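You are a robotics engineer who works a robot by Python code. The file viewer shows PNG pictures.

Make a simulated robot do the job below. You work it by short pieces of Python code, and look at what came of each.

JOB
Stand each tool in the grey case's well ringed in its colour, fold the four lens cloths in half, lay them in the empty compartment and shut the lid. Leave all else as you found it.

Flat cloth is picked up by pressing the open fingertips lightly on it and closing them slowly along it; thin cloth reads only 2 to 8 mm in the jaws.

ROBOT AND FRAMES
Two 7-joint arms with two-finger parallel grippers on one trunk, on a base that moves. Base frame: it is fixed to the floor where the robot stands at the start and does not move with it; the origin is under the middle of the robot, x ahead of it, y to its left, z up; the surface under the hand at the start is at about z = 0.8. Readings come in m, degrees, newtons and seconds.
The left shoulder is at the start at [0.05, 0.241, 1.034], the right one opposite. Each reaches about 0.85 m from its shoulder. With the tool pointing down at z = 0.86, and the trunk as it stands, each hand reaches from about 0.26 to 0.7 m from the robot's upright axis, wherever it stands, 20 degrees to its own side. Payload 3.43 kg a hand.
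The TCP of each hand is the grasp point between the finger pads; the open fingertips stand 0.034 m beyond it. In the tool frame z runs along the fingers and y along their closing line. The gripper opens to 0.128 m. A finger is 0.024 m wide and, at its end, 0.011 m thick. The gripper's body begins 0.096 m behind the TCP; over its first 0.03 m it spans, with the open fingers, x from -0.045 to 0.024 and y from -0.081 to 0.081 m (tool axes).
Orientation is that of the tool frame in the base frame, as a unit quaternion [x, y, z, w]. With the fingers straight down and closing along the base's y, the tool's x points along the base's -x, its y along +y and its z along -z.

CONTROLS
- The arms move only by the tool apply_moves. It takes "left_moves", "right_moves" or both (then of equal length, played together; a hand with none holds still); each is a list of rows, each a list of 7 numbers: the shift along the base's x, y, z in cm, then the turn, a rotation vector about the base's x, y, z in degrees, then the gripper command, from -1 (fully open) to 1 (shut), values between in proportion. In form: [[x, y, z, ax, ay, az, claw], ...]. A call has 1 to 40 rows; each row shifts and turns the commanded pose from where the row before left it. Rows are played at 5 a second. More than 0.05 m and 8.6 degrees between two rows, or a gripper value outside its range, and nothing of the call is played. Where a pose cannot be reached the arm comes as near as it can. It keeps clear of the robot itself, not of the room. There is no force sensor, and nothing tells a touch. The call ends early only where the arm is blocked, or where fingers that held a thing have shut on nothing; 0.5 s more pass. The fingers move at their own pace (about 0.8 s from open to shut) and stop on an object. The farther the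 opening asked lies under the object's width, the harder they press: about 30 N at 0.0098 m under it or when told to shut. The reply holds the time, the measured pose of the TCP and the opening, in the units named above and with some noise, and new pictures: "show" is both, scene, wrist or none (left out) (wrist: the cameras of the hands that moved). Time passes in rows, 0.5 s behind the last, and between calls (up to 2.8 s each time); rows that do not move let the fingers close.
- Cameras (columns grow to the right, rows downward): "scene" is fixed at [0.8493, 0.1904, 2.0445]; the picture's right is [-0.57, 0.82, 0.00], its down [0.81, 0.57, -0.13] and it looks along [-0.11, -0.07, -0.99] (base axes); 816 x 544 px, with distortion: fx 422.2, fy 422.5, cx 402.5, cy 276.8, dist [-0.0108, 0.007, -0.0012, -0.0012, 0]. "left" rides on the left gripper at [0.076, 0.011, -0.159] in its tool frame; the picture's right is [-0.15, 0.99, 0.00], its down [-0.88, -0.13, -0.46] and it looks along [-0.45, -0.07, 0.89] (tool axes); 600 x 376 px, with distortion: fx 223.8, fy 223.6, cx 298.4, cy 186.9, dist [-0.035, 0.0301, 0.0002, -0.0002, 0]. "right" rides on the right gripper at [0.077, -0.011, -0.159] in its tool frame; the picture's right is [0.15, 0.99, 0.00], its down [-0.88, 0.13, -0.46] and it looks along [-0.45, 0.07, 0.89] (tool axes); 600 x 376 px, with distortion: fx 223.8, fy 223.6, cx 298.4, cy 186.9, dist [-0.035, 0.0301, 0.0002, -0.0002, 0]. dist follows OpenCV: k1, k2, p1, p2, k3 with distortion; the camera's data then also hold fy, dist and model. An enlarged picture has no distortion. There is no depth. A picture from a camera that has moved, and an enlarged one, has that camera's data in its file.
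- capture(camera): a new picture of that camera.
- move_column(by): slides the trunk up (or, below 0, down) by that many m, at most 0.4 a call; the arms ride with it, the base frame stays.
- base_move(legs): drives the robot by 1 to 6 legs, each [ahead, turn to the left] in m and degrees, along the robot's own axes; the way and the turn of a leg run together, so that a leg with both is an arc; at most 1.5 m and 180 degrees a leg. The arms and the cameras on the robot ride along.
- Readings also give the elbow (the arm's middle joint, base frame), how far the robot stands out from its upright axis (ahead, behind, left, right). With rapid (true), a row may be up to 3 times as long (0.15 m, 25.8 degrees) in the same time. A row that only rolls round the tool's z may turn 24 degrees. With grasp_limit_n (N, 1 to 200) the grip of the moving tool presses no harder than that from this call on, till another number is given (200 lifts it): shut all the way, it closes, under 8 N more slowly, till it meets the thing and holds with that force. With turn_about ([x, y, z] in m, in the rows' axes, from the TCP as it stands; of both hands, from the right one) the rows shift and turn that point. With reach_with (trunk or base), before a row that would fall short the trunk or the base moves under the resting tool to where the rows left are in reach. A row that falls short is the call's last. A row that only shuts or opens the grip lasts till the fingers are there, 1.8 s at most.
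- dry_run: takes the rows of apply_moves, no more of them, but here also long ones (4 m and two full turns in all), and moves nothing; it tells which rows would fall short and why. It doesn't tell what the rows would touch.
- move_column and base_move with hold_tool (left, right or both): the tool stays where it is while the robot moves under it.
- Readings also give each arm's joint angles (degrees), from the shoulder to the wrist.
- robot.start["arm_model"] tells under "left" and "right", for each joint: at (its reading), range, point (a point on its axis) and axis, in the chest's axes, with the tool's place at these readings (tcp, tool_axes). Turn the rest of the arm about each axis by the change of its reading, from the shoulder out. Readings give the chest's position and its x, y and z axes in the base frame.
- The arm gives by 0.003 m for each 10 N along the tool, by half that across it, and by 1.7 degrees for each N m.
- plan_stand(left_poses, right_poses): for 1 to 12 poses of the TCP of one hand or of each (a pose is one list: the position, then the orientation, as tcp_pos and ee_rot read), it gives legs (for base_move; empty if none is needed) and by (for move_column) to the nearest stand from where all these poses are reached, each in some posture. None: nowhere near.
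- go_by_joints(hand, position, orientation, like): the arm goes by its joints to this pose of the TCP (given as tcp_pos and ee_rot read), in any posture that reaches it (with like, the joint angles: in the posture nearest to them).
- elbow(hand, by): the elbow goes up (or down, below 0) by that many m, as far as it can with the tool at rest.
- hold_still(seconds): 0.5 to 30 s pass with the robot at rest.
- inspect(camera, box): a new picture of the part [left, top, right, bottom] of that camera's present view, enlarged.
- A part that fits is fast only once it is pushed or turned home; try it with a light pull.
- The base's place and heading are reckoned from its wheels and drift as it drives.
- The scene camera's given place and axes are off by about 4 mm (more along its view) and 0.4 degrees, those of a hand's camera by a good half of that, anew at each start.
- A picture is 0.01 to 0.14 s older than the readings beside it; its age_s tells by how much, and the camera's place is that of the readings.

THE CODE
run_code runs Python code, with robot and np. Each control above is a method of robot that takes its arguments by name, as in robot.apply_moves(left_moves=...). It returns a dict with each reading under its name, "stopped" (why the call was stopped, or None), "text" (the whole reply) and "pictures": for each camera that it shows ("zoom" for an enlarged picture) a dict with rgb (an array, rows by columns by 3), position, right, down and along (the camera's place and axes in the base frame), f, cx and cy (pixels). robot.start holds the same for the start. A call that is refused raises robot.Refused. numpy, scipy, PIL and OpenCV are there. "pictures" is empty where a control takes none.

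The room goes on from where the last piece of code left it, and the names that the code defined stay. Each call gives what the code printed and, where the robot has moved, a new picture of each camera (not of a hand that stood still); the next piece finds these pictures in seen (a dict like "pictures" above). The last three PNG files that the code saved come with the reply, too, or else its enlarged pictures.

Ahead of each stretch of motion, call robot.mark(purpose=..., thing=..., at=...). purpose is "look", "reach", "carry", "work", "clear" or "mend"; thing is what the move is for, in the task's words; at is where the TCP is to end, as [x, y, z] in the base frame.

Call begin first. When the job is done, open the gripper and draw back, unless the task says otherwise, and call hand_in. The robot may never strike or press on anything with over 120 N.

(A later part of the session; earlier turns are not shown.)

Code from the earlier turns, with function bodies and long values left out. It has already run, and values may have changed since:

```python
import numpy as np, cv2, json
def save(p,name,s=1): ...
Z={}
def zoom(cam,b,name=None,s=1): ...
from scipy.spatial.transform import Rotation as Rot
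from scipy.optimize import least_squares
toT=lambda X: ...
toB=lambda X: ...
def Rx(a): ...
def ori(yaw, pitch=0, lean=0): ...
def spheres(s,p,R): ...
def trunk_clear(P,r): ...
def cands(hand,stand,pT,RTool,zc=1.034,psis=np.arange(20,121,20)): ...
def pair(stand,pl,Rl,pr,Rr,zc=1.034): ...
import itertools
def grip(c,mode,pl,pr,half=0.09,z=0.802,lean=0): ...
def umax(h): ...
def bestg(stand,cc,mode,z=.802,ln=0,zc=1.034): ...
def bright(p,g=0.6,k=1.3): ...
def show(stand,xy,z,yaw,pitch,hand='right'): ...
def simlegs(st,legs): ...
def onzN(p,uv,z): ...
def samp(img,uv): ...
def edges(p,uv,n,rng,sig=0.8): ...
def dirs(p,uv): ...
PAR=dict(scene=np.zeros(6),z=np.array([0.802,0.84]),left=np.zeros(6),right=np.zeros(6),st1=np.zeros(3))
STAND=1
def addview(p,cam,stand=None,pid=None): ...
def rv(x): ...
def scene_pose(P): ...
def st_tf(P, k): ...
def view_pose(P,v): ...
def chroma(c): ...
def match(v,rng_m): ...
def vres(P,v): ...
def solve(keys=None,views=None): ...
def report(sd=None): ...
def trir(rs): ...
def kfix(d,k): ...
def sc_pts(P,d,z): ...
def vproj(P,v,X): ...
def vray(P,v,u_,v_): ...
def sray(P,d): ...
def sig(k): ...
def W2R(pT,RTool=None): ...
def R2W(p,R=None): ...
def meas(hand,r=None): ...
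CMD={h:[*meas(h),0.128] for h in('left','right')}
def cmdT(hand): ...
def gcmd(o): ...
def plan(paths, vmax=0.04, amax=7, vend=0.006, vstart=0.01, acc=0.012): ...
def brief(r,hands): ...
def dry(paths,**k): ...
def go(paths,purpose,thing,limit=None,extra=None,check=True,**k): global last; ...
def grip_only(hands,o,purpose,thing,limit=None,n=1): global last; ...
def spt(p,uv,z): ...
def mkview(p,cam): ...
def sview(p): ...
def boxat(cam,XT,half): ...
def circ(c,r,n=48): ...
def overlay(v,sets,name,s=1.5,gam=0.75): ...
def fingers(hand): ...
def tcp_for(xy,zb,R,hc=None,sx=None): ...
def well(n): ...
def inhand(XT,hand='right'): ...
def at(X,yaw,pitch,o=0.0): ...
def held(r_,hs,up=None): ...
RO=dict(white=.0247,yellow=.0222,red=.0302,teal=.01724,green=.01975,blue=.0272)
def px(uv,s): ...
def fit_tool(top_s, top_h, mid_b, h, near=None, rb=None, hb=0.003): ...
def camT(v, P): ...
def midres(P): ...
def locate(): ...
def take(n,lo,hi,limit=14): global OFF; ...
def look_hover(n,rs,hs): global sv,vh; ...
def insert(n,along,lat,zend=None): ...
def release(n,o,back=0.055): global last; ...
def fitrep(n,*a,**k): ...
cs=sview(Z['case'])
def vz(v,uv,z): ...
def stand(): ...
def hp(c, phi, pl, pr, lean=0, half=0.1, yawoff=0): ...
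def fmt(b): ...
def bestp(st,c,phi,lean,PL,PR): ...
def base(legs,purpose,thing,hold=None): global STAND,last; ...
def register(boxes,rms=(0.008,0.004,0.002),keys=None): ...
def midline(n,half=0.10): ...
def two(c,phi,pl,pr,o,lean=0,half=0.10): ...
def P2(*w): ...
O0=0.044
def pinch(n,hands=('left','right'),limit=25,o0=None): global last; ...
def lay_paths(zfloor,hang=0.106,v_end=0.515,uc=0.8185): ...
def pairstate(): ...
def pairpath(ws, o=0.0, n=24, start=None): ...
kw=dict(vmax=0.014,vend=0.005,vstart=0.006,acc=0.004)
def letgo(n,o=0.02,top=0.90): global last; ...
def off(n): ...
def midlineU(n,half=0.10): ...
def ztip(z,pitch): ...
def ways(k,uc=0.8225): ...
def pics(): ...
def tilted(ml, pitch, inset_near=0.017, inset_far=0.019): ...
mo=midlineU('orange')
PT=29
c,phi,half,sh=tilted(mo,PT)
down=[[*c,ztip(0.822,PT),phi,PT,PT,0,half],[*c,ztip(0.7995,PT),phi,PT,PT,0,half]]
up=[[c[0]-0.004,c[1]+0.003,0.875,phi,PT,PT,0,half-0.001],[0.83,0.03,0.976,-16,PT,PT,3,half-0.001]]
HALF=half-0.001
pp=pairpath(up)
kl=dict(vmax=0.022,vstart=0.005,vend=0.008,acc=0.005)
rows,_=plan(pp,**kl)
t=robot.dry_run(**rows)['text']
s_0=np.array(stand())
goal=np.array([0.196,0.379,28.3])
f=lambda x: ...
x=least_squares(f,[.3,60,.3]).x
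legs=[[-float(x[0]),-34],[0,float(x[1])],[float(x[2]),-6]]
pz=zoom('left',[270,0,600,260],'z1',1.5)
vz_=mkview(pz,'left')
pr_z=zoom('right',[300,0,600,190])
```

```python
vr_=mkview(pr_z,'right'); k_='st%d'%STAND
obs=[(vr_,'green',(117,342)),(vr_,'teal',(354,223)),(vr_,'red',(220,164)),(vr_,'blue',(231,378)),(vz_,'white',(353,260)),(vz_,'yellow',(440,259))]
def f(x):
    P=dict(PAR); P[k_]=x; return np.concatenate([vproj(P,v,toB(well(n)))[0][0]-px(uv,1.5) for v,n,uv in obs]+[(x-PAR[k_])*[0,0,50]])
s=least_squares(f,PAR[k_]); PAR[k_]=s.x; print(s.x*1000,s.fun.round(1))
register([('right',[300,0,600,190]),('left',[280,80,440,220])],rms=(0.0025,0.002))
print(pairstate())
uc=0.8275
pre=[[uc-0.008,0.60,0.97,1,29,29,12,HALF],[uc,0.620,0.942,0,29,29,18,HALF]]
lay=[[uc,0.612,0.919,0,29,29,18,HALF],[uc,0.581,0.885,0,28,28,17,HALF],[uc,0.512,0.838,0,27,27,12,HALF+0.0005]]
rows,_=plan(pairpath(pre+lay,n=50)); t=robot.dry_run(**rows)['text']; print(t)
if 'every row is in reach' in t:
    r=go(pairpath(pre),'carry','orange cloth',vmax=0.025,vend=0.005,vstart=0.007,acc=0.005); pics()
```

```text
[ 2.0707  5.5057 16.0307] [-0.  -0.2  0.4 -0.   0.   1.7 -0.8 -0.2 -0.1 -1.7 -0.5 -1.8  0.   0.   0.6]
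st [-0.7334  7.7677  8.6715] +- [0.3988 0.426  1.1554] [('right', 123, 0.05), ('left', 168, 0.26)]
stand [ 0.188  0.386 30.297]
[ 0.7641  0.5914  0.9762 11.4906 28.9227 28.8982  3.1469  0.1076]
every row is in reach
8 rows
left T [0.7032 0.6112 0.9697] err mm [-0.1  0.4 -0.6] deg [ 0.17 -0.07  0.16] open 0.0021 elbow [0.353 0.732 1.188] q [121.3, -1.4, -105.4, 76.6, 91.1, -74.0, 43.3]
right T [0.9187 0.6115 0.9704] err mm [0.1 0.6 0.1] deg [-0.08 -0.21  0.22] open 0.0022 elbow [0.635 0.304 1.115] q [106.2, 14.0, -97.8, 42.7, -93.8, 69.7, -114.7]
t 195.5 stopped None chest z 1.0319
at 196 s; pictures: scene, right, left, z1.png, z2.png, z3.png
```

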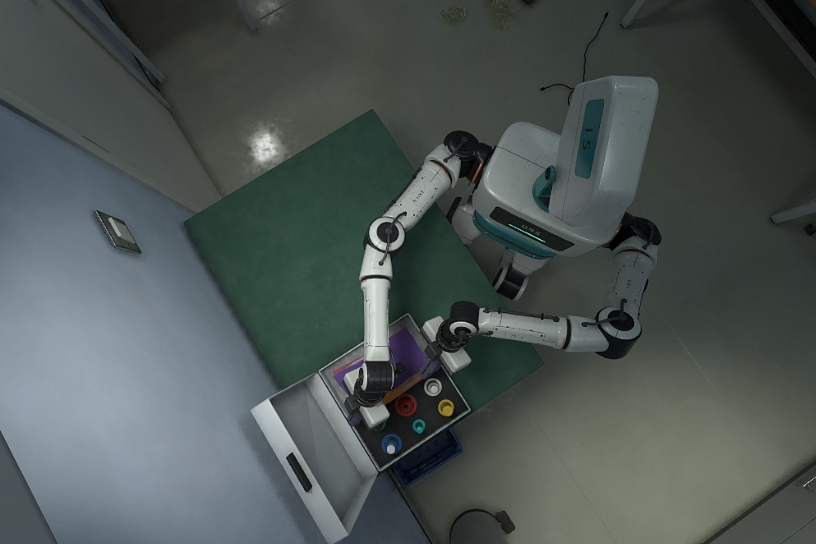

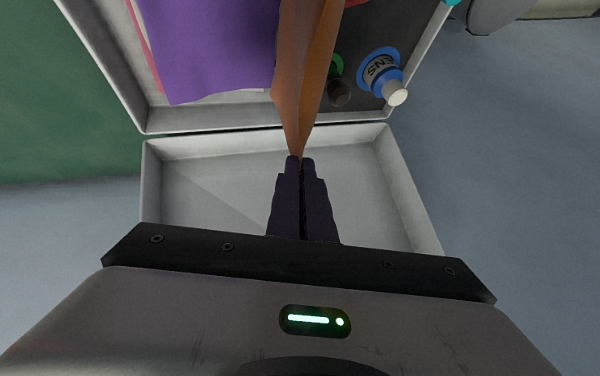

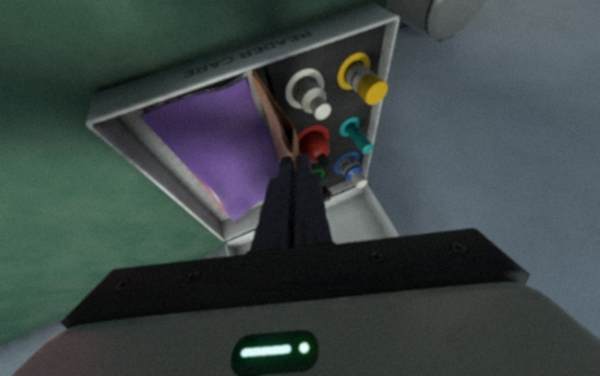

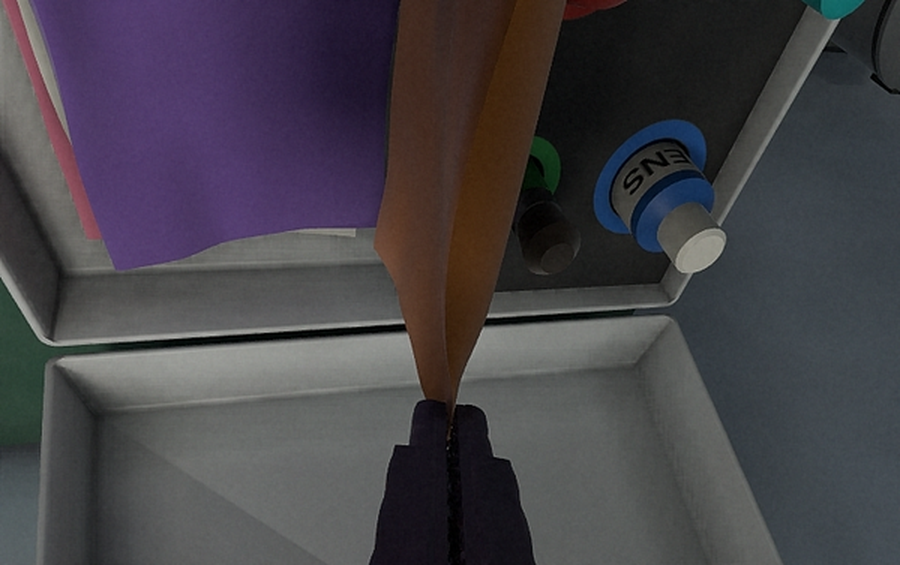

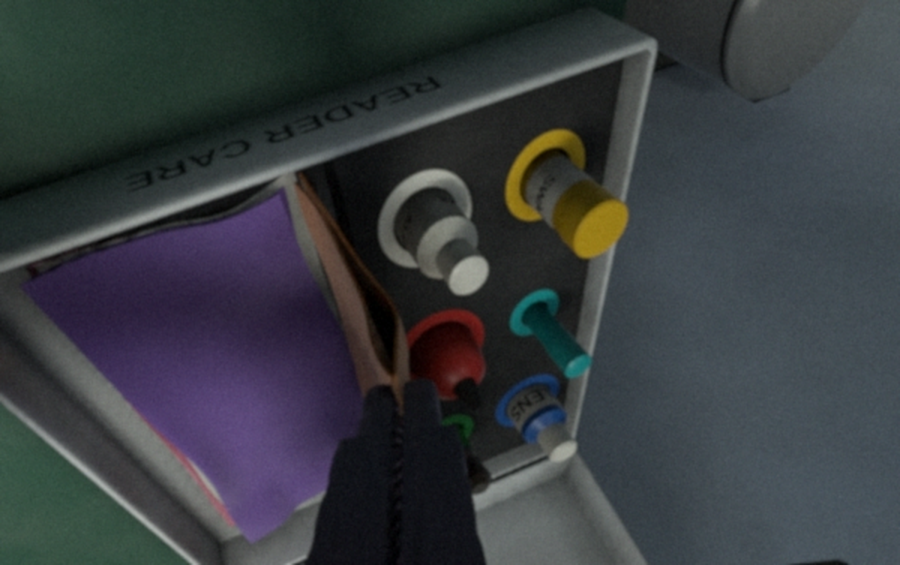

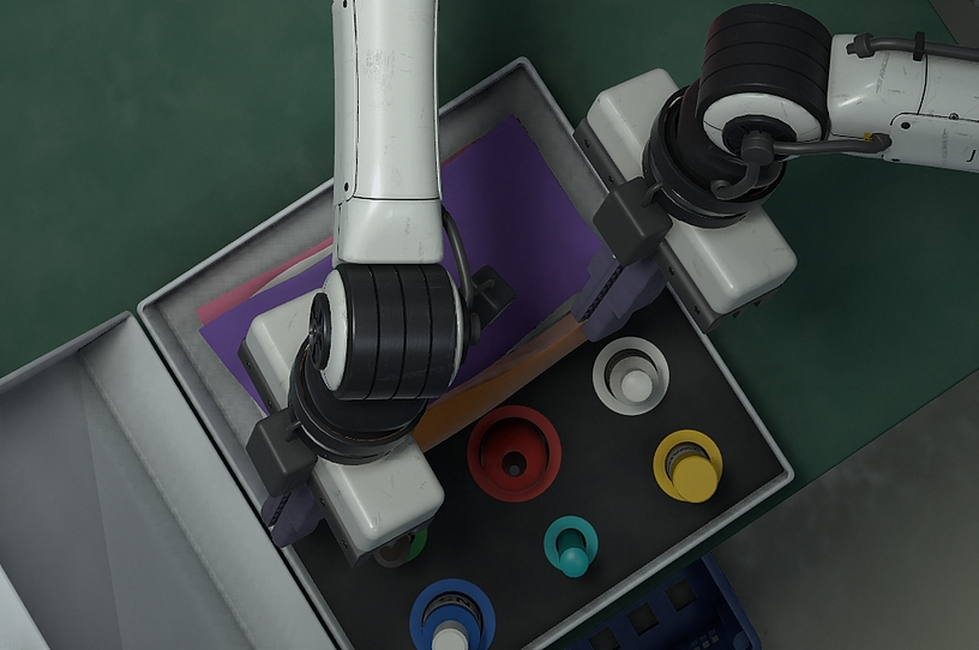

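```python
pp=pairpath(lay); rows,_=plan(pp,**kw); t=robot.dry_run(**rows)['text']; print(t)
if 'every row is in reach' in t:
    r=go(pp,'carry','orange cloth',**kw); pics()
```

```text
every row is in reach
13 rows
left T [0.705  0.506  0.8676] err mm [ 1.1  0.3 -0. ] deg [-0.07 -0.05  0.08] open 0.0021 elbow [0.396 0.675 1.139] q [112.4, -14.7, -107.8, 72.7, 88.4, -68.7, 56.5]
right T [0.9203 0.506  0.8676] err mm [ 0.1  0.3 -0. ] deg [ 0.3  -0.09  0.05] open 0.0022 elbow [0.66  0.203 1.081] q [101.4, 33.8, -102.8, 67.8, -99.3, 65.9, -109.2]
t 199.0 stopped None chest z 1.032
at 199 s; pictures: scene, right, left, z1.png, z2.png, z3.png
```

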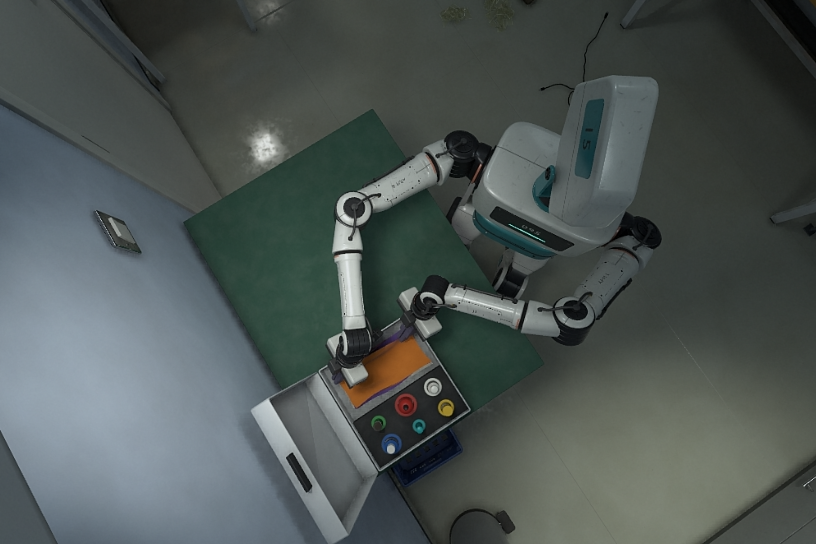

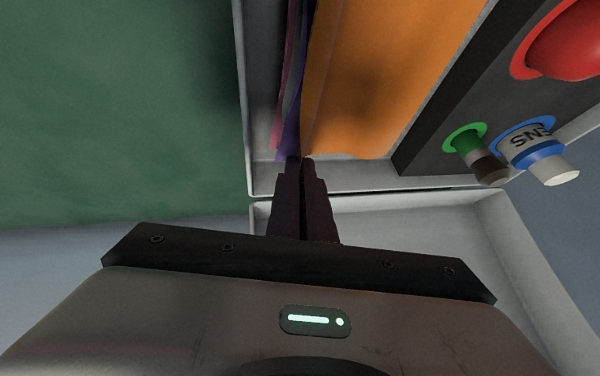

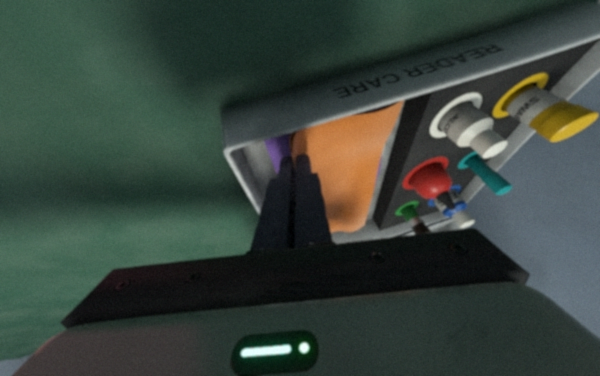

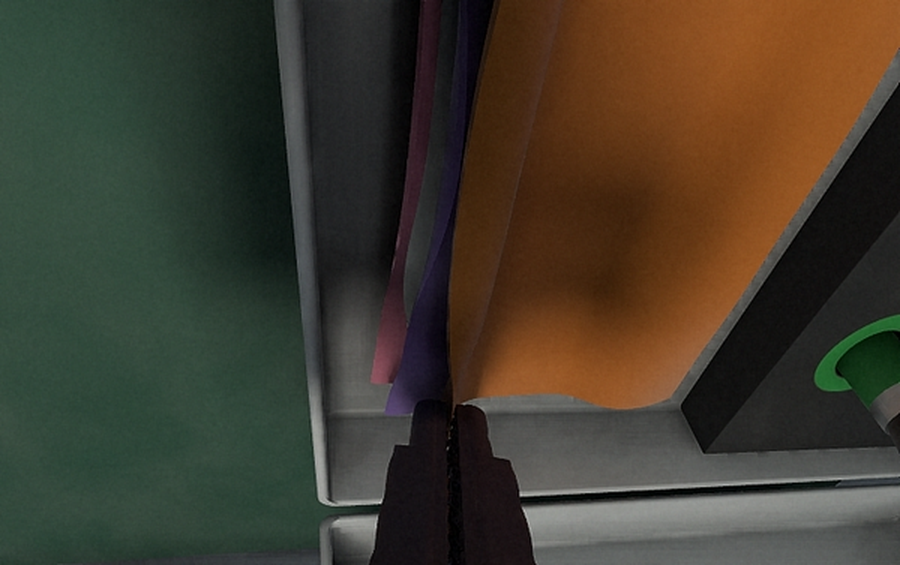

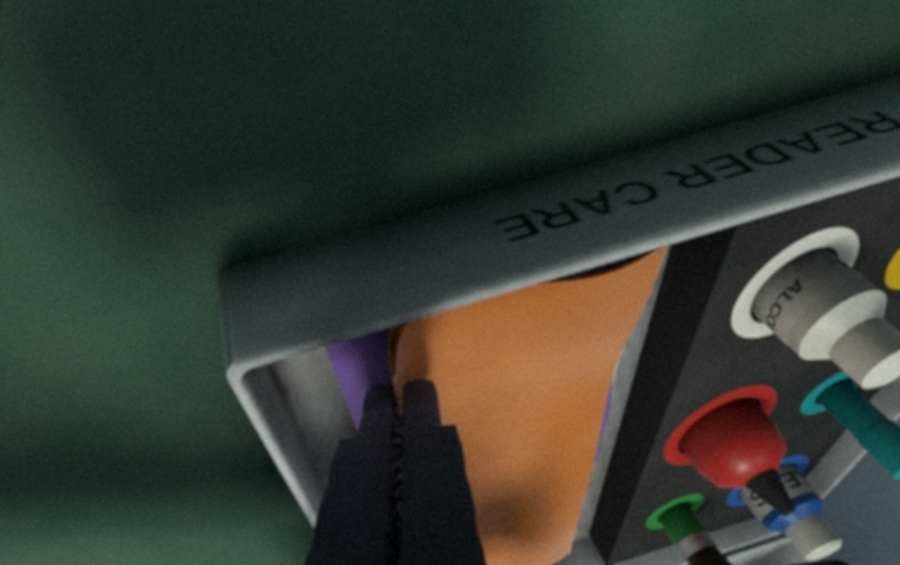

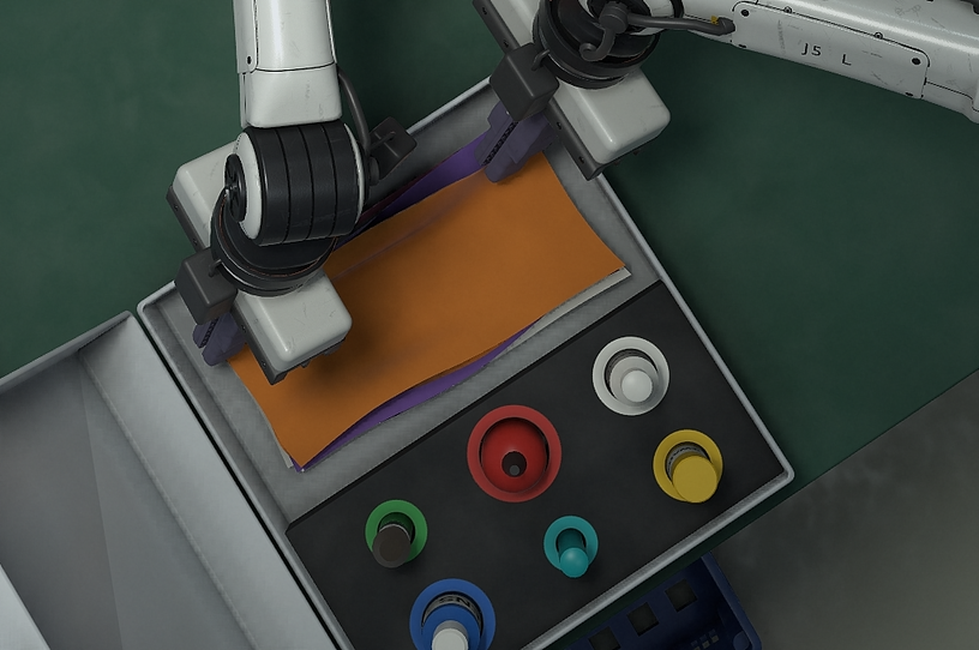

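```python
letgo('orange',top=0.905)
```

```text
every row is in reach
left T [0.6973 0.4886 0.9348] err mm [-0.1  0.2  0.6] deg [-0.28 -0.17  0.02] open 0.0202 elbow [0.388 0.697 1.145] q [112.4, -10.1, -95.0, 76.0, 84.8, -75.1, 56.8]
right T [0.9138 0.4888 0.934 ] err mm [ 0.1  0.4 -0.2] deg [0.06 0.01 0.  ] open 0.0202 elbow [0.652 0.2   1.114] q [108.9, 33.3, -103.0, 69.5, -99.6, 75.2, -110.2]
t 201.5 stopped None chest z 1.0315
at 201 s; pictures: scene, right, left, z1.png, z2.png, z3.png
```

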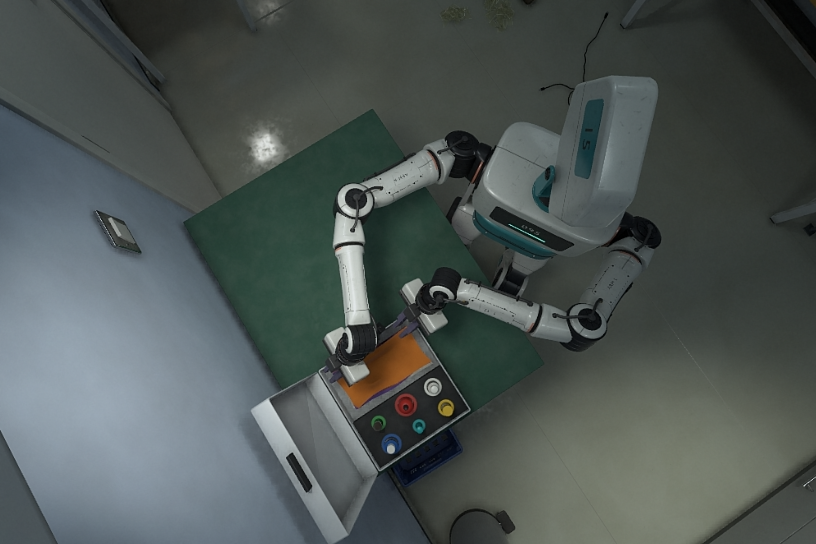

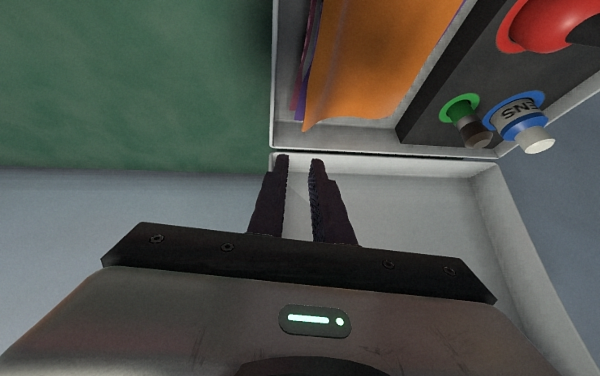

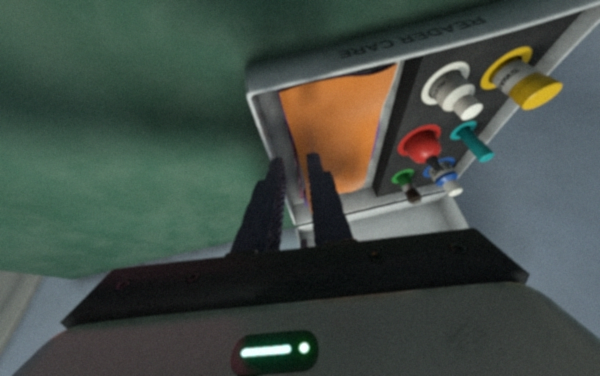

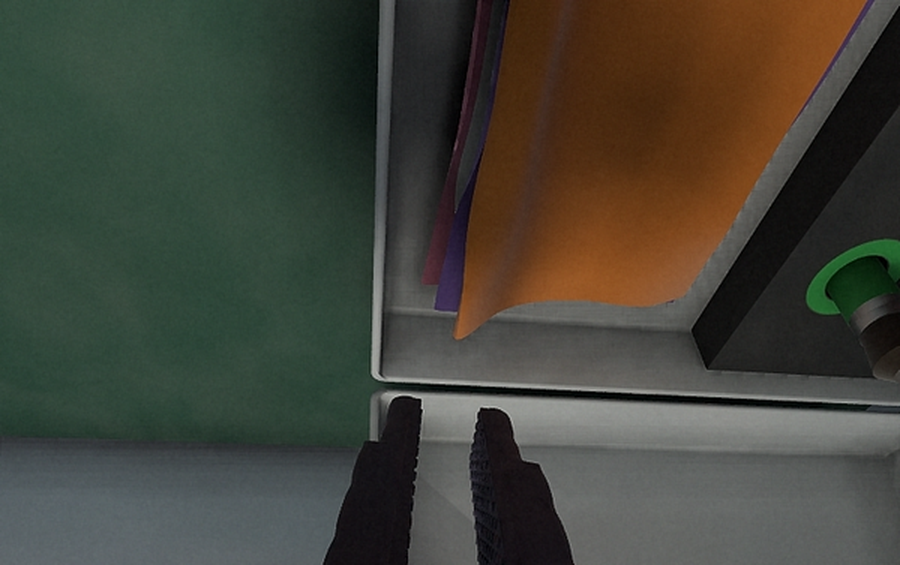

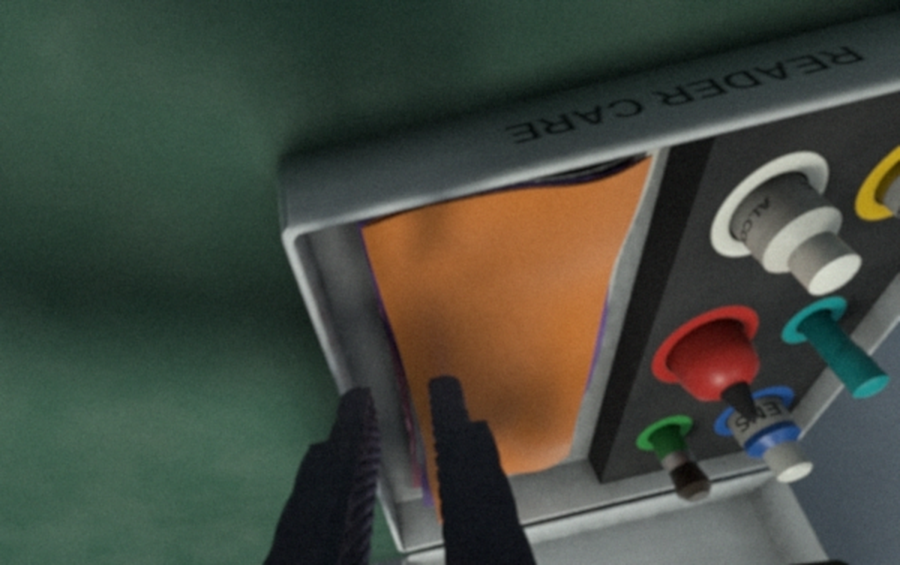

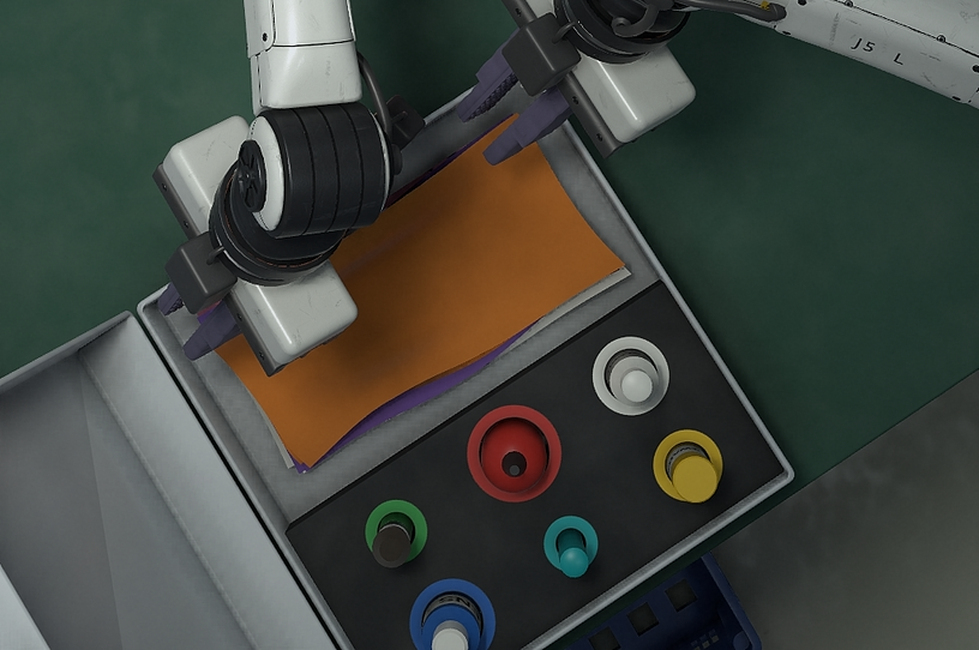

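```python
Lv=sview(Z['lid'])
def onv(v,uv,vv): o,d=vray(PAR,v,*uv); o=toT(o);d=toT(d); return o+d*(vv-o[1])/d[1]
li=onv(Lv,(492,517),0.7845); print('left top rim corner',li, 'hinge left',onv(Lv,(579,334),0.7845))
HG=np.array([0.968,0,0.849]); print(np.linalg.norm((li-HG)[[0,2]]),np.degrees(np.arctan2(li[2]-HG[2],-(li[0]-HG[0]))))
print('right rim',vz(Lv,(259,112),li[2]),'right outer',vz(Lv,(205,148),li[2]-0.008))
print('case rim outer',vz(cs,(445,37),0.848),vz(cs,(190,202),0.848),vz(cs,(624,316),0.848),vz(cs,(363,490),0.848))
def lidpt(th,r,t,v):
    a=np.radians(th); return np.array([HG[0]-r*np.cos(a)+t*np.sin(a),v,HG[2]+r*np.sin(a)+t*np.cos(a)])
def fork(th,psi,dip=0):
    a=np.radians(th); et=np.array([np.sin(a),0,np.cos(a)]); p_=np.radians(psi); q=np.radians(dip)
    d=np.array([np.cos(p_)*np.cos(q),np.sin(p_)*np.cos(q),-np.sin(q)]); y=-(et-d*(et@d)); y/=np.linalg.norm(y)
    return np.stack([np.cross(y,d),y,d],1)
st=stand()
for th,psi,dip in [(100,58,0),(100,62,0),(85,64,0),(70,68,0),(50,74,0),(30,80,0),(15,84,5),(3,86,5)]:
    R=fork(th,psi,dip); p=lidpt(th,0.265,0.0225,0.47)
    c_=cands('right',st,p,R,psis=[40,60,80,100,120]); print(th,psi,p.round(3),'L %.3f'%c_[0]['L'] if c_ else 'none')
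    for s in c_: print('     psi',s['psi'],'tc %.3f'%s['tc'],s['q'].round().astype(int),'elbow z %.2f'%(s['E'][2]+1.034))
```

```text
left top rim corner [1.0244 0.7845 1.1332] hinge left [0.9697 0.7845 0.8545]
0.28970340699277186 101.2182254957548
right rim [1.0224 0.4641 1.1332] right outer [1.0705 0.4646 1.1252]
case rim outer [0.6688 0.4655 0.848 ] [0.9662 0.4661 0.848 ] [0.6687 0.7854 0.848 ] [0.9668 0.7841 0.848 ]
100 58 [1.036 0.47  1.106] L 0.567
     psi 40 tc 0.128 [ 74  39 -31  52 -80  41 145] elbow z 0.98
     psi 60 tc 0.138 [ 82  45 -54  52 -57  33 139] elbow z 1.01
     psi 80 tc 0.142 [ 94  48 -81  52 -28  27 126] elbow z 1.05
     psi 100 tc 0.141 [ 106   48 -108   52    8   25  107] elbow z 1.09
     psi 120 tc 0.133 [ 117   43 -134   52   41   29   89] elbow z 1.13
100 62 [1.036 0.47  1.106] L 0.580
     psi 40 tc 0.127 [ 78  38 -33  44 -71  46 136] elbow z 1.00
     psi 60 tc 0.135 [ 85  43 -56  44 -49  39 130] elbow z 1.02
     psi 80 tc 0.138 [ 94  46 -81  44 -22  35 120] elbow z 1.05
     psi 100 tc 0.137 [ 105   45 -107   44    8   34  106] elbow z 1.09
     psi 120 tc 0.131 [ 114   42 -132   44   36   37   94] elbow z 1.12
85 64 [0.967 0.47  1.115] L 0.520
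     psi 40 tc 0.137 [ 65  44 -24  71 -84  45 138] elbow z 0.95
     psi 60 tc 0.151 [ 75  53 -48  71 -63  34 133] elbow z 1.00
     psi 80 tc 0.157 [ 93  58 -79  71 -33  25 117] elbow z 1.05
     psi 100 tc 0.155 [ 114   57 -114   71   10   22   88] elbow z 1.10
     psi 120 tc 0.144 [ 129   50 -143   71   48   28   64] elbow z 1.15
70 68 [0.899 0.47  1.106] L 0.465
     psi 40 tc 0.142 [ 53  47 -16  88 -87  46 132] elbow z 0.92
     psi 60 tc 0.160 [ 64  59 -38  88 -70  32 127] elbow z 0.97
     psi 80 tc 0.168 [ 89  67 -76  88 -39  21 109] elbow z 1.04
     psi 100 tc 0.166 [ 123   65 -121   88   16   18   66] elbow z 1.10
     psi 100 tc 0.166 [-57 115  59  88  16  18  66] elbow z 1.10
50 74 [0.815 0.47  1.066] L 0.400
     psi 40 tc 0.142 [ 36  47  -5 106 -87  47 114] elbow z 0.87
     psi 60 tc 0.165 [ 42  63 -22 106 -71  31 110] elbow z 0.94
     psi 80 tc 0.177 [ 71  75 -62 106 -39  18  87] elbow z 1.01
     psi 100 tc 0.176 [ 129   73 -130  106   29   16   29] elbow z 1.09
     psi 100 tc 0.176 [-51 107  50 106  29  16  29] elbow z 1.09
30 80 [0.75  0.47  1.001] L 0.359
     psi 40 tc 0.137 [ 18  44   3 116 -82  47  86] elbow z 0.83
     psi 60 tc 0.164 [ 19  60  -9 116 -66  30  79] elbow z 0.89
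     psi 80 tc 0.179 [ 37  76 -36 116 -29  17  50] elbow z 0.97
     psi 100 tc 0.181 [ 119   79 -128  116   37   19   -8] elbow z 1.06
     psi 100 tc 0.181 [-61 101  52 116  37  19  -8] elbow z 1.06
     psi 120 tc 0.168 [-33 116  13 116  69  33 -32] elbow z 1.14
15 84 [0.718 0.47  0.939] L 0.350
     psi 40 tc 0.131 [ 10  41   5 118 -82  52  65] elbow z 0.81
     psi 60 tc 0.160 [ 10  58  -6 118 -67  35  58] elbow z 0.87
     psi 80 tc 0.178 [ 22  74 -28 118 -36  21  35] elbow z 0.95
     psi 100 tc 0.181 [ 100   81 -116  118   23   19  -17] elbow z 1.04
     psi 120 tc 0.171 [-40 113  15 118  62  31 -48] elbow z 1.12
3 86 [0.705 0.47  0.885] L 0.360
     psi 40 tc 0.123 [  3  37   5 115 -78  52  41] elbow z 0.79
     psi 60 tc 0.154 [  3  54  -7 115 -62  35  33] elbow z 0.85
     psi 80 tc 0.174 [ 14  70 -27 115 -30  23   8] elbow z 0.93
     psi 100 tc 0.180 [ 70  79 -93 115  24  22 -38] elbow z 1.01
     psi 120 tc 0.173 [-58 111  25 115  59  33 -66] elbow z 1.08
at 201 s; pictures: none, as the robot has not moved
```

```python
def fork(th,psi,dip=0,flip=True):
    a=np.radians(th); et=np.array([np.sin(a),0,np.cos(a)]); p_=np.radians(psi); q=np.radians(dip)
    d=np.array([np.cos(p_)*np.cos(q),np.sin(p_)*np.cos(q),-np.sin(q)]); y=(et-d*(et@d))*(1 if flip else -1); y/=np.linalg.norm(y)
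    return np.stack([np.cross(y,d),y,d],1)
for th,psi,dip in [(101,56,8),(85,58,12),(70,60,15),(50,62,15),(30,64,15),(15,65,13),(4,65,10)]:
    R=fork(th,psi,dip); p=lidpt(th,0.26,0.0245,0.47)
    c_=cands('right',st,p,R,psis=[60,80,100,120]); print(th,psi,p.round(3),'L %.3f'%c_[0]['L'] if c_ else 'none')
    for s in c_: print('     psi',s['psi'],'tc %.3f'%s['tc'],s['q'].round().astype(int),'elbow z %.2f'%(s['E'][2]+1.034))
print(cmdT('right'))
print(np.degrees(Rot.from_matrix(fork(101,56,8)@cmdT('right')[1].T).as_rotvec()))
```

```text
101 56 [1.042 0.47  1.1  ] L 0.571
     psi 60 tc 0.135 [ 86  44 -56  49 -71  38 -32] elbow z 1.03
     psi 80 tc 0.139 [ 97  46 -82  49 -46  31 -40] elbow z 1.07
     psi 100 tc 0.137 [ 109   46 -109   49  -15   27  -55] elbow z 1.10
     psi 120 tc 0.130 [ 119   41 -134   49   20   27  -73] elbow z 1.14
85 58 [0.97 0.47 1.11] L 0.515
     psi 60 tc 0.149 [ 82  52 -51  73 -87  43 -30] elbow z 1.02
     psi 80 tc 0.155 [100  57 -83  73 -67  31 -34] elbow z 1.07
     psi 100 tc 0.152 [ 121   55 -116   73  -36   22  -51] elbow z 1.13
     psi 120 tc 0.140 [ 135   48 -143   73   12   19  -85] elbow z 1.18
70 60 [0.902 0.47  1.102] L 0.459
     psi 60 tc 0.158 [ 75  58 -45  90 -95  48 -33] elbow z 1.00
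     psi 80 tc 0.165 [101  64 -82  90 -80  33 -34] elbow z 1.07
     psi 100 tc 0.161 [ 131   61 -123   90  -55   20  -46] elbow z 1.13
     psi 100 tc 0.161 [-49 119  57  90 -55  20 -46] elbow z 1.13
50 62 [0.82  0.47  1.064] L 0.377
     psi 60 tc 0.165 [  56   63  -30  111 -104   48  -38] elbow z 0.96
     psi 80 tc 0.175 [ 91  73 -73 111 -97  32 -33] elbow z 1.04
     psi 100 tc 0.172 [ 141   69 -133  111  -88   15  -31] elbow z 1.12
     psi 100 tc 0.172 [-39 111  47 111 -88  15 -31] elbow z 1.12
30 64 [0.755 0.47  1.   ] L 0.310
     psi 60 tc 0.166 [  31   62  -14  127 -115   46  -49] elbow z 0.92
     psi 80 tc 0.180 [  59   78  -50  127 -116   29  -36] elbow z 1.00
     psi 100 tc 0.178 [ 141   76 -140  127 -135   14   -7] elbow z 1.09
     psi 100 tc 0.178 [ -39  104   40  127 -135   14   -7] elbow z 1.09
15 65 [0.723 0.47  0.94 ] L 0.282
     psi 60 tc 0.161 [  11   59   -8  133 -124   38  -63] elbow z 0.88
     psi 80 tc 0.171 [  26   76  -30  133 -137   24  -40] elbow z 0.97
     psi 120 tc 0.168 [-30 116  11 133 138  24  66] elbow z 1.15
4 65 [0.71  0.47  0.892] L 0.284
     psi 60 tc 0.154 [  -1   55   -7  132 -132   28  -77] elbow z 0.85
     psi 80 tc 0.154 [  11   72  -27  132 -163   17  -35] elbow z 0.94
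     psi 100 tc 0.154 [  87   80 -110  132  147   20   25] elbow z 1.02
     psi 120 tc 0.154 [-48 114  18 132 127  33  55] elbow z 1.11
(array([0.9136, 0.4884, 0.9342]), array([[-0.866 , -0.    ,  0.5   ],
       [ 0.0609,  0.9925,  0.1055],
       [-0.4963,  0.1219, -0.8596]]), 0.02)
[109.4905  69.5383 -77.228 ]
at 201 s; pictures: none, as the robot has not moved
```

```python
LL,LT,VS=0.295,0.049,0.465; TH0=101.2
def hand_pts(o):
    P=[]
    for s in(-1,1):
        for z in np.linspace(-0.096,0.034,14):
            tk=0.011 if z>0.006 else 0.024
            for x in(-.012,0,.012):
                for y in(0,tk): P.append((x,s*(o/2+y),z))
    for z in(-0.096,-0.126,-0.16):
        for y in np.linspace(-.083,.083,7):
            for x in(-.045,.024): P.append((x,y,z))
    for d in itertools.product((-.02,.02),repeat=3): P.append(np.array([.077,-.011,-.165])+d)
    return np.array(P)
def boxdist(Q,lo,hi):
    d=np.maximum(lo-Q,Q-hi); return np.where((d<0).all(1),d.max(1),np.linalg.norm(np.maximum(d,0),axis=1))
def lid_dist(X,th):
    a=np.radians(th); Y=X-HG; Q=np.stack([-Y[:,0]*np.cos(a)+Y[:,2]*np.sin(a),Y[:,0]*np.sin(a)+Y[:,2]*np.cos(a),X[:,1]],1)
    return boxdist(Q,np.array([0,0,VS]),np.array([LL,LT,0.785])).min()
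def case_dist(X): return min(boxdist(X,np.array([.668,.465,.8]),np.array([.967,.471,.848])).min(),boxdist(X,np.array([.668,.465,.8]),np.array([.674,.785,.848])).min())
def fork_pose(th,psi,dip,r=0.262,ov=0.017,play=0.006):
    R=fork(th,psi,dip); p=lidpt(th,r,LT/2,0.46); o=0.06
    G=np.array([lidpt(th,rr,t,v) for rr in np.linspace(r-0.05,LL,40) for t in(0,LT) for v in np.linspace(VS,VS+0.07,36)])
    for it in range(6):
        tips=[p+R@[0,s*o/2,0.034] for s in(-1,1)]; p[1]+=VS+ov-min(t[1] for t in tips)
        Q=(G-p)@R; m=(np.abs(Q[:,0])<0.0125)&(Q[:,2]<0.0345); lo,hi=Q[m,1].min(),Q[m,1].max(); o=hi-lo+play; p=p+R[:,1]*(lo+hi)/2
    return p,R,o
sched=lambda th:(np.interp(th,[3,30,60,85,101],[80,76,68,61,57]),np.interp(th,[3,30,60,85,101],[12,15,15,12,8]))
for th in [101.2,90,80,60,45,30,15,8,3.5]:
    p,R,o=fork_pose(th,*sched(th)); X=p+hand_pts(o)@R.T
    c_=cands('right',st,p,R,psis=[90])
    print(th,p.round(3),'o %.3f lid %.4f case %.4f wall %.3f table %.3f'%(o,lid_dist(X,th),case_dist(X),1.11-X[:,0].max(),X[:,2].min()-0.8),[(s['q'].round().astype(int).tolist(),round(s['L'],3)) for s in c_])
pF,RF,oF=fork_pose(TH0,*sched(TH0))
preF=pF+[-0.004,-0.055,0]
p0,R0,_=cmdT('right'); Rm=Rot.from_rotvec(Rot.from_matrix(RF@R0.T).as_rotvec()*0.4).as_matrix()@R0
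pathR=[(np.array([0.925,0.405,1.0]),Rm,0.045),(preF,RF,oF+0.024)]
pathL=[(np.array([0.625,0.57,0.975]),ori(0,30),0.02),(np.array([0.545,0.66,0.975]),ori(0,32),0.02)]
rows,_=plan({'left':pathL,'right':pathR},amax=8); print(len(rows['right_moves']),robot.dry_run(**rows)['text'])
p,R=CMD['right'][0].copy(),CMD['right'][1].copy()
for rw in rows['right_moves']:
    p=p+np.array(rw[:3])/100; R=Rot.from_rotvec(rw[3:6],degrees=True).as_matrix()@R; a,b=R2W(p,R); X=a+hand_pts((1-rw[6])*0.064)@b.T
    print('%.3f/%.3f'%(lid_dist(X,TH0),1.11-X[:,0].max()),end=' ')
```

```text
101.2 [1.03  0.476 1.103] o 0.081 lid 0.0027 case 0.2350 wall 0.017 table 0.261 [([104, 48, -96, 52, -33, 28, -44], np.float64(0.565))]
90 [0.982 0.472 1.11 ] o 0.077 lid 0.0028 case 0.2311 wall 0.069 table 0.275 [([109, 55, -99, 67, -44, 27, -45], np.float64(0.53))]
80 [0.938 0.466 1.109] o 0.071 lid 0.0029 case 0.2250 wall 0.114 table 0.264 [([114, 60, -102, 78, -49, 28, -49], np.float64(0.498)), ([-66, 120, 78, 78, -49, 28, -49], np.float64(0.498))]
60 [0.855 0.457 1.086] o 0.061 lid 0.0030 case 0.1971 wall 0.202 table 0.229 [([121, 70, -109, 97, -53, 27, -61], np.float64(0.434)), ([-59, 110, 71, 97, -53, 27, -61], np.float64(0.434))]
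45 [0.8   0.451 1.051] o 0.056 lid 0.0030 case 0.1578 wall 0.252 table 0.187 [([124, 77, -114, 109, -54, 24, -75], np.float64(0.386)), ([-56, 103, 66, 109, -54, 24, -75], np.float64(0.386))]
30 [0.755 0.453 1.003] o 0.058 lid 0.0030 case 0.1055 wall 0.297 table 0.137 [([111, 83, -107, 118, -55, 20, -93], np.float64(0.349))]
15 [0.722 0.455 0.944] o 0.060 lid 0.0030 case 0.0458 wall 0.340 table 0.077 [([54, 85, -60, 123, -52, 15, -120], np.float64(0.326))]
8 [0.713 0.455 0.914] o 0.060 lid 0.0030 case 0.0186 wall 0.356 table 0.049 [([32, 83, -42, 123, -45, 13, -140], np.float64(0.325))]
3.5 [0.708 0.455 0.894] o 0.060 lid 0.0030 case 0.0003 wall 0.366 table 0.030 [([24, 81, -38, 122, -38, 13, -155], np.float64(0.329))]
22 every row is in reach
0.040/0.169 0.041/0.169 0.042/0.168 0.041/0.165 0.040/0.157 0.040/0.145 0.042/0.136 0.044/0.127 0.045/0.121 0.045/0.115 0.043/0.110 0.040/0.105 0.036/0.100 0.036/0.095 0.037/0.085 0.039/0.073 0.041/0.060 0.038/0.045 0.030/0.032 0.024/0.022 0.019/0.015 0.017/0.011
at 201 s; pictures: scene
```

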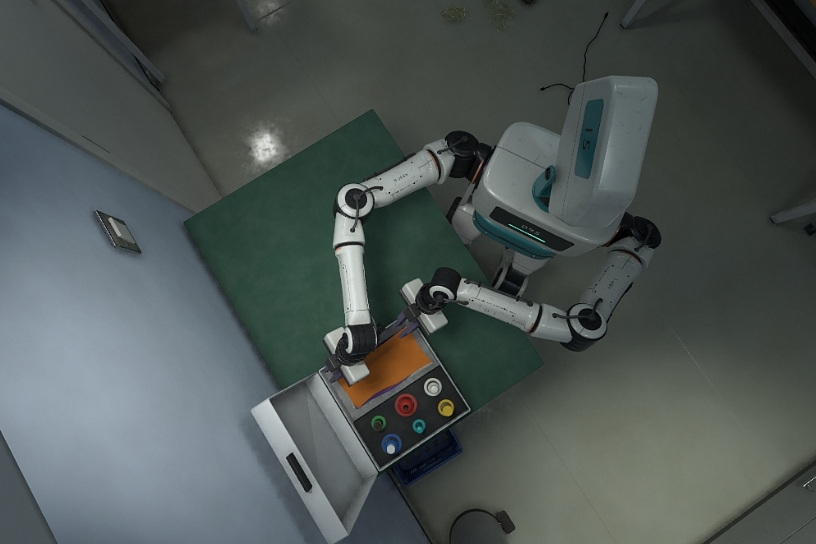

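```python
pz=zoom('scene',[380,460,470,544]); save(bright(pz,0.7,1.6),'z1.png'); svz=sview(pz)
for uu in (1.10,1.11,1.12,1.13):
    print(uu,vproj(PAR,svz,toB([[uu,1.2,0],[uu,1.3,0],[uu,1.2,0.08],[uu,1.3,0.08]]))[0].round(0).tolist())
overlay(svz,[(np.array([[uu,v,0] for v in np.linspace(1.05,1.36,12)]),col) for uu,col in[(1.10,(255,0,0)),(1.13,(0,255,0))]],'z1',1.2,0.55)
print('table far corner',spt(Z['t1'],(60,145),0.80))
```

```text
1.1 [[323.0, 300.0], [399.0, 425.0], [326.0, 348.0], [406.0, 480.0]]
1.11 [[311.0, 308.0], [387.0, 433.0], [314.0, 357.0], [394.0, 488.0]]
1.12 [[299.0, 316.0], [375.0, 441.0], [302.0, 365.0], [381.0, 497.0]]
1.13 [[288.0, 324.0], [364.0, 449.0], [290.0, 374.0], [369.0, 505.0]]
table far corner [ 1.0919 -0.1318  0.8   ]
at 201 s; pictures: z1.png
```

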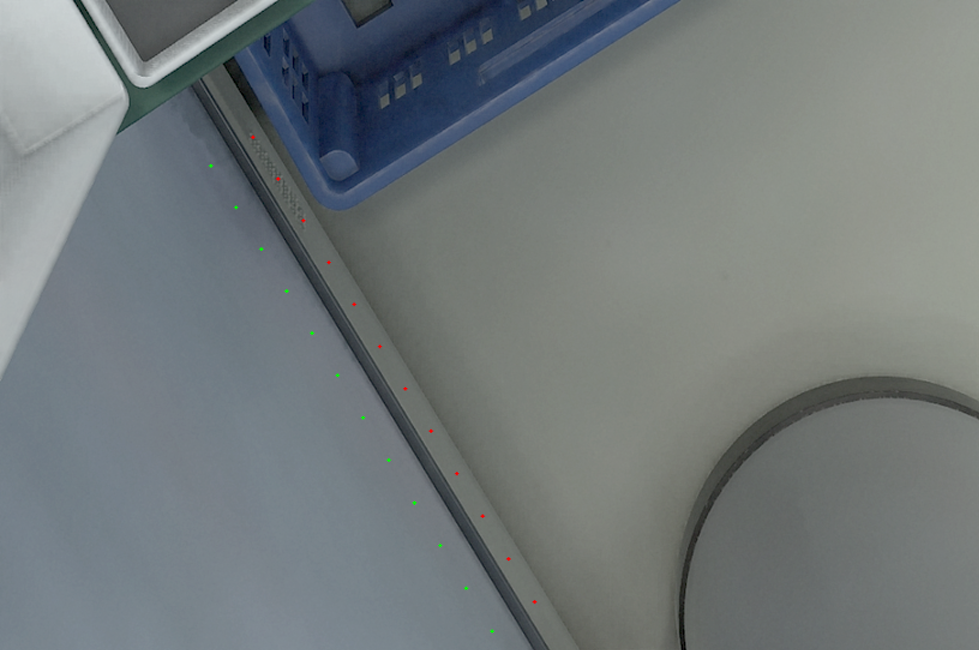

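```python
UW=1.099
def lid_dist(X,th):
    a=np.radians(th); Y=X-HG; Q=np.stack([-Y[:,0]*np.cos(a)+Y[:,2]*np.sin(a),Y[:,0]*np.sin(a)+Y[:,2]*np.cos(a),X[:,1]],1)
    return min(boxdist(Q,np.array(lo),np.array(hi)).min() for lo,hi in[([0,0,VS],[LL,LT,VS+.005]),([LL-.005,0,VS],[LL,LT,.785]),([0,LT-.005,VS],[LL,LT,.785])])
def fork_pose(th,play=0.006):
    psi=np.interp(th,[3,30,60,101],[75,73,68,64]); dip=np.interp(th,[3,30,60,85,101],[13,16,16,12,8]); r=np.interp(th,[50,101],[0.255,0.225]); ov=np.interp(th,[80,101],[0.019,0.014])
    R=fork(th,psi,dip); p=lidpt(th,r,LT/2,0.46); o=0.06
    G=np.array([lidpt(th,rr,t,v) for rr in np.linspace(r-0.05,LL,60) for t,vs in((0,[VS,VS+0.005]),(LT,np.linspace(VS,VS+0.07,36))) for v in vs])
    for it in range(8):
        tips=[p+R@[0,s*o/2,0.034] for s in(-1,1)]; p[1]+=VS+ov-min(t[1] for t in tips)
        Q=(G-p)@R; m=(np.abs(Q[:,0])<0.0125)&(Q[:,2]<0.0345); lo,hi=Q[m,1].min(),Q[m,1].max(); o=hi-lo+play; p=p+R[:,1]*(lo+hi)/2
    return p,R,o
for th in [101.2,90,80,60,45,30,15,8,4]:
    p,R,o=fork_pose(th); X=p+hand_pts(o)@R.T; c_=cands('right',st,p,R,psis=[90])
    print(th,p.round(3),'o %.3f lid %.4f case %.4f wall %.3f table %.3f'%(o,lid_dist(X,th),case_dist(X),UW-X[:,0].max(),X[:,2].min()-0.8),[(s['q'].round().astype(int).tolist(),round(s['L'],3)) for s in c_][:1])
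pF,RF,oF=fork_pose(TH0)
preF=pF+[-0.008,-0.052,0]
Rm=Rot.from_rotvec(Rot.from_matrix(RF@R0.T).as_rotvec()*0.4).as_matrix()@R0
pathR=[(np.array([0.925,0.405,0.99]),Rm,0.045),(preF,RF,oF+0.012)]
rows,_=plan({'left':pathL,'right':pathR},amax=8); print(len(rows['right_moves']),robot.dry_run(**rows)['text'])
p,R=CMD['right'][0].copy(),CMD['right'][1].copy()
for rw in rows['right_moves']:
    p=p+np.array(rw[:3])/100; R=Rot.from_rotvec(rw[3:6],degrees=True).as_matrix()@R; a,b=R2W(p,R); X=a+hand_pts((1-rw[6])*0.064)@b.T
    print('%.3f/%.3f'%(lid_dist(X,TH0),UW-X[:,0].max()),end=' ')
def rows_from(seq,start):
    out=[]; p,R=start
    for a,b,o in seq:
        a,b=W2R(a,b); out.append([*map(float,(a-p)*100),*map(float,np.degrees(Rot.from_matrix(b@R.T).as_rotvec())),gcmd(o)]); p,R=a,b
    return out
seq=[(pF,RF,oF)]+[fork_pose(t) for t in np.linspace(TH0,4,15)[1:]]
ext=rows_from(seq,W2R(preF,RF))
print(robot.dry_run(left_moves=rows['left_moves']+[[0]*6+[gcmd(0.02)]]*len(ext),right_moves=rows['right_moves']+ext)['text'])
```

```text
101.2 [1.032 0.461 1.066] o 0.053 lid 0.0036 case 0.2063 wall 0.017 table 0.223 [([99, 46, -94, 43, -18, 40, -62], np.float64(0.582))]
90 [0.99  0.462 1.08 ] o 0.055 lid 0.0039 case 0.2090 wall 0.060 table 0.247 [([104, 54, -97, 60, -28, 35, -63], np.float64(0.549))]
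80 [0.949 0.463 1.087] o 0.056 lid 0.0034 case 0.2086 wall 0.099 table 0.243 [([109, 59, -100, 72, -37, 32, -63], np.float64(0.516))]
60 [0.863 0.458 1.076] o 0.057 lid 0.0030 case 0.1881 wall 0.182 table 0.221 [([118, 69, -107, 95, -53, 28, -62], np.float64(0.441))]
45 [0.805 0.454 1.046] o 0.056 lid 0.0032 case 0.1528 wall 0.238 table 0.184 [([121, 77, -111, 109, -60, 24, -69], np.float64(0.386))]
30 [0.761 0.455 1.   ] o 0.058 lid 0.0030 case 0.1014 wall 0.285 table 0.135 [([110, 82, -105, 119, -68, 19, -80], np.float64(0.344))]
15 [0.729 0.457 0.942] o 0.060 lid 0.0030 case 0.0430 wall 0.329 table 0.077 [([59, 84, -65, 125, -79, 12, -93], np.float64(0.317))]
8 [0.72  0.458 0.913] o 0.061 lid 0.0030 case 0.0166 wall 0.345 table 0.050 [([37, 83, -47, 126, -79, 9, -104], np.float64(0.315))]
4 [0.716 0.458 0.896] o 0.061 lid 0.0030 case 0.0011 wall 0.354 table 0.034 [([29, 81, -43, 125, -75, 7, -115], np.float64(0.317))]
22 every row is in reach
0.040/0.158 0.043/0.158 0.043/0.157 0.041/0.155 0.040/0.144 0.039/0.132 0.040/0.121 0.042/0.112 0.044/0.104 0.045/0.097 0.044/0.090 0.042/0.084 0.040/0.078 0.039/0.072 0.041/0.068 0.041/0.063 0.042/0.058 0.035/0.047 0.025/0.037 0.017/0.029 0.013/0.023 0.011/0.020 every row is in reach
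at 201 s; pictures: scene
```

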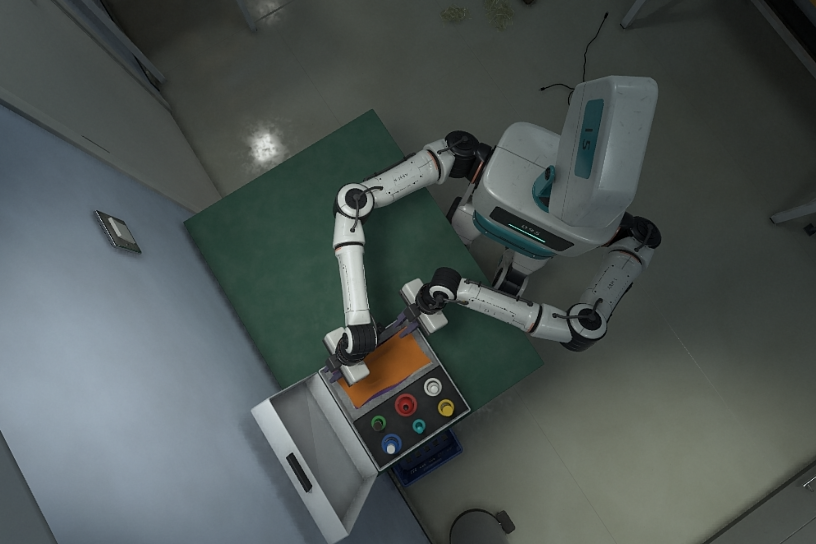

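```python
r=go({'left':pathL,'right':pathR},'reach','lid',amax=8)
vh=mkview(zoom('right',[170,60,430,240]),'right')
def lidlines(th): return np.array([lidpt(th,rr,t,VS) for rr in np.linspace(0,LL,30) for t in(0,LT)]+[lidpt(th,LL,t,v) for t in(0,LT) for v in np.linspace(VS,.785,30)])
overlay(vh,[(lidlines(TH0),(255,0,255)),(fingers('right'),(255,0,0))],'z1')
save(zoom('scene',[315,308,475,478]),'z2.png',1.4)
save(zoom('left',[100,60,480,260]),'z3.png',1.5)
```

```text
22 rows
left T [0.5458 0.6607 0.9753] err mm [0.8 0.7 0.3] deg [ 0.06  0.14 -0.01] open 0.0202 elbow [0.224 0.886 1.141] q [115.1, 37.1, -88.4, 118.4, 90.1, -75.6, 54.4]
right T [1.0243 0.409  1.0661] err mm [0.  0.4 0.6] deg [-0.33 -0.09  0.14] open 0.0625 elbow [0.645 0.099 1.041] q [91.6, 53.7, -75.9, 47.9, -34.5, 44.9, -55.5]
t 206.4 stopped None chest z 1.0307
at 206 s; pictures: scene, right, left, z1.png, z2.png, z3.png
```

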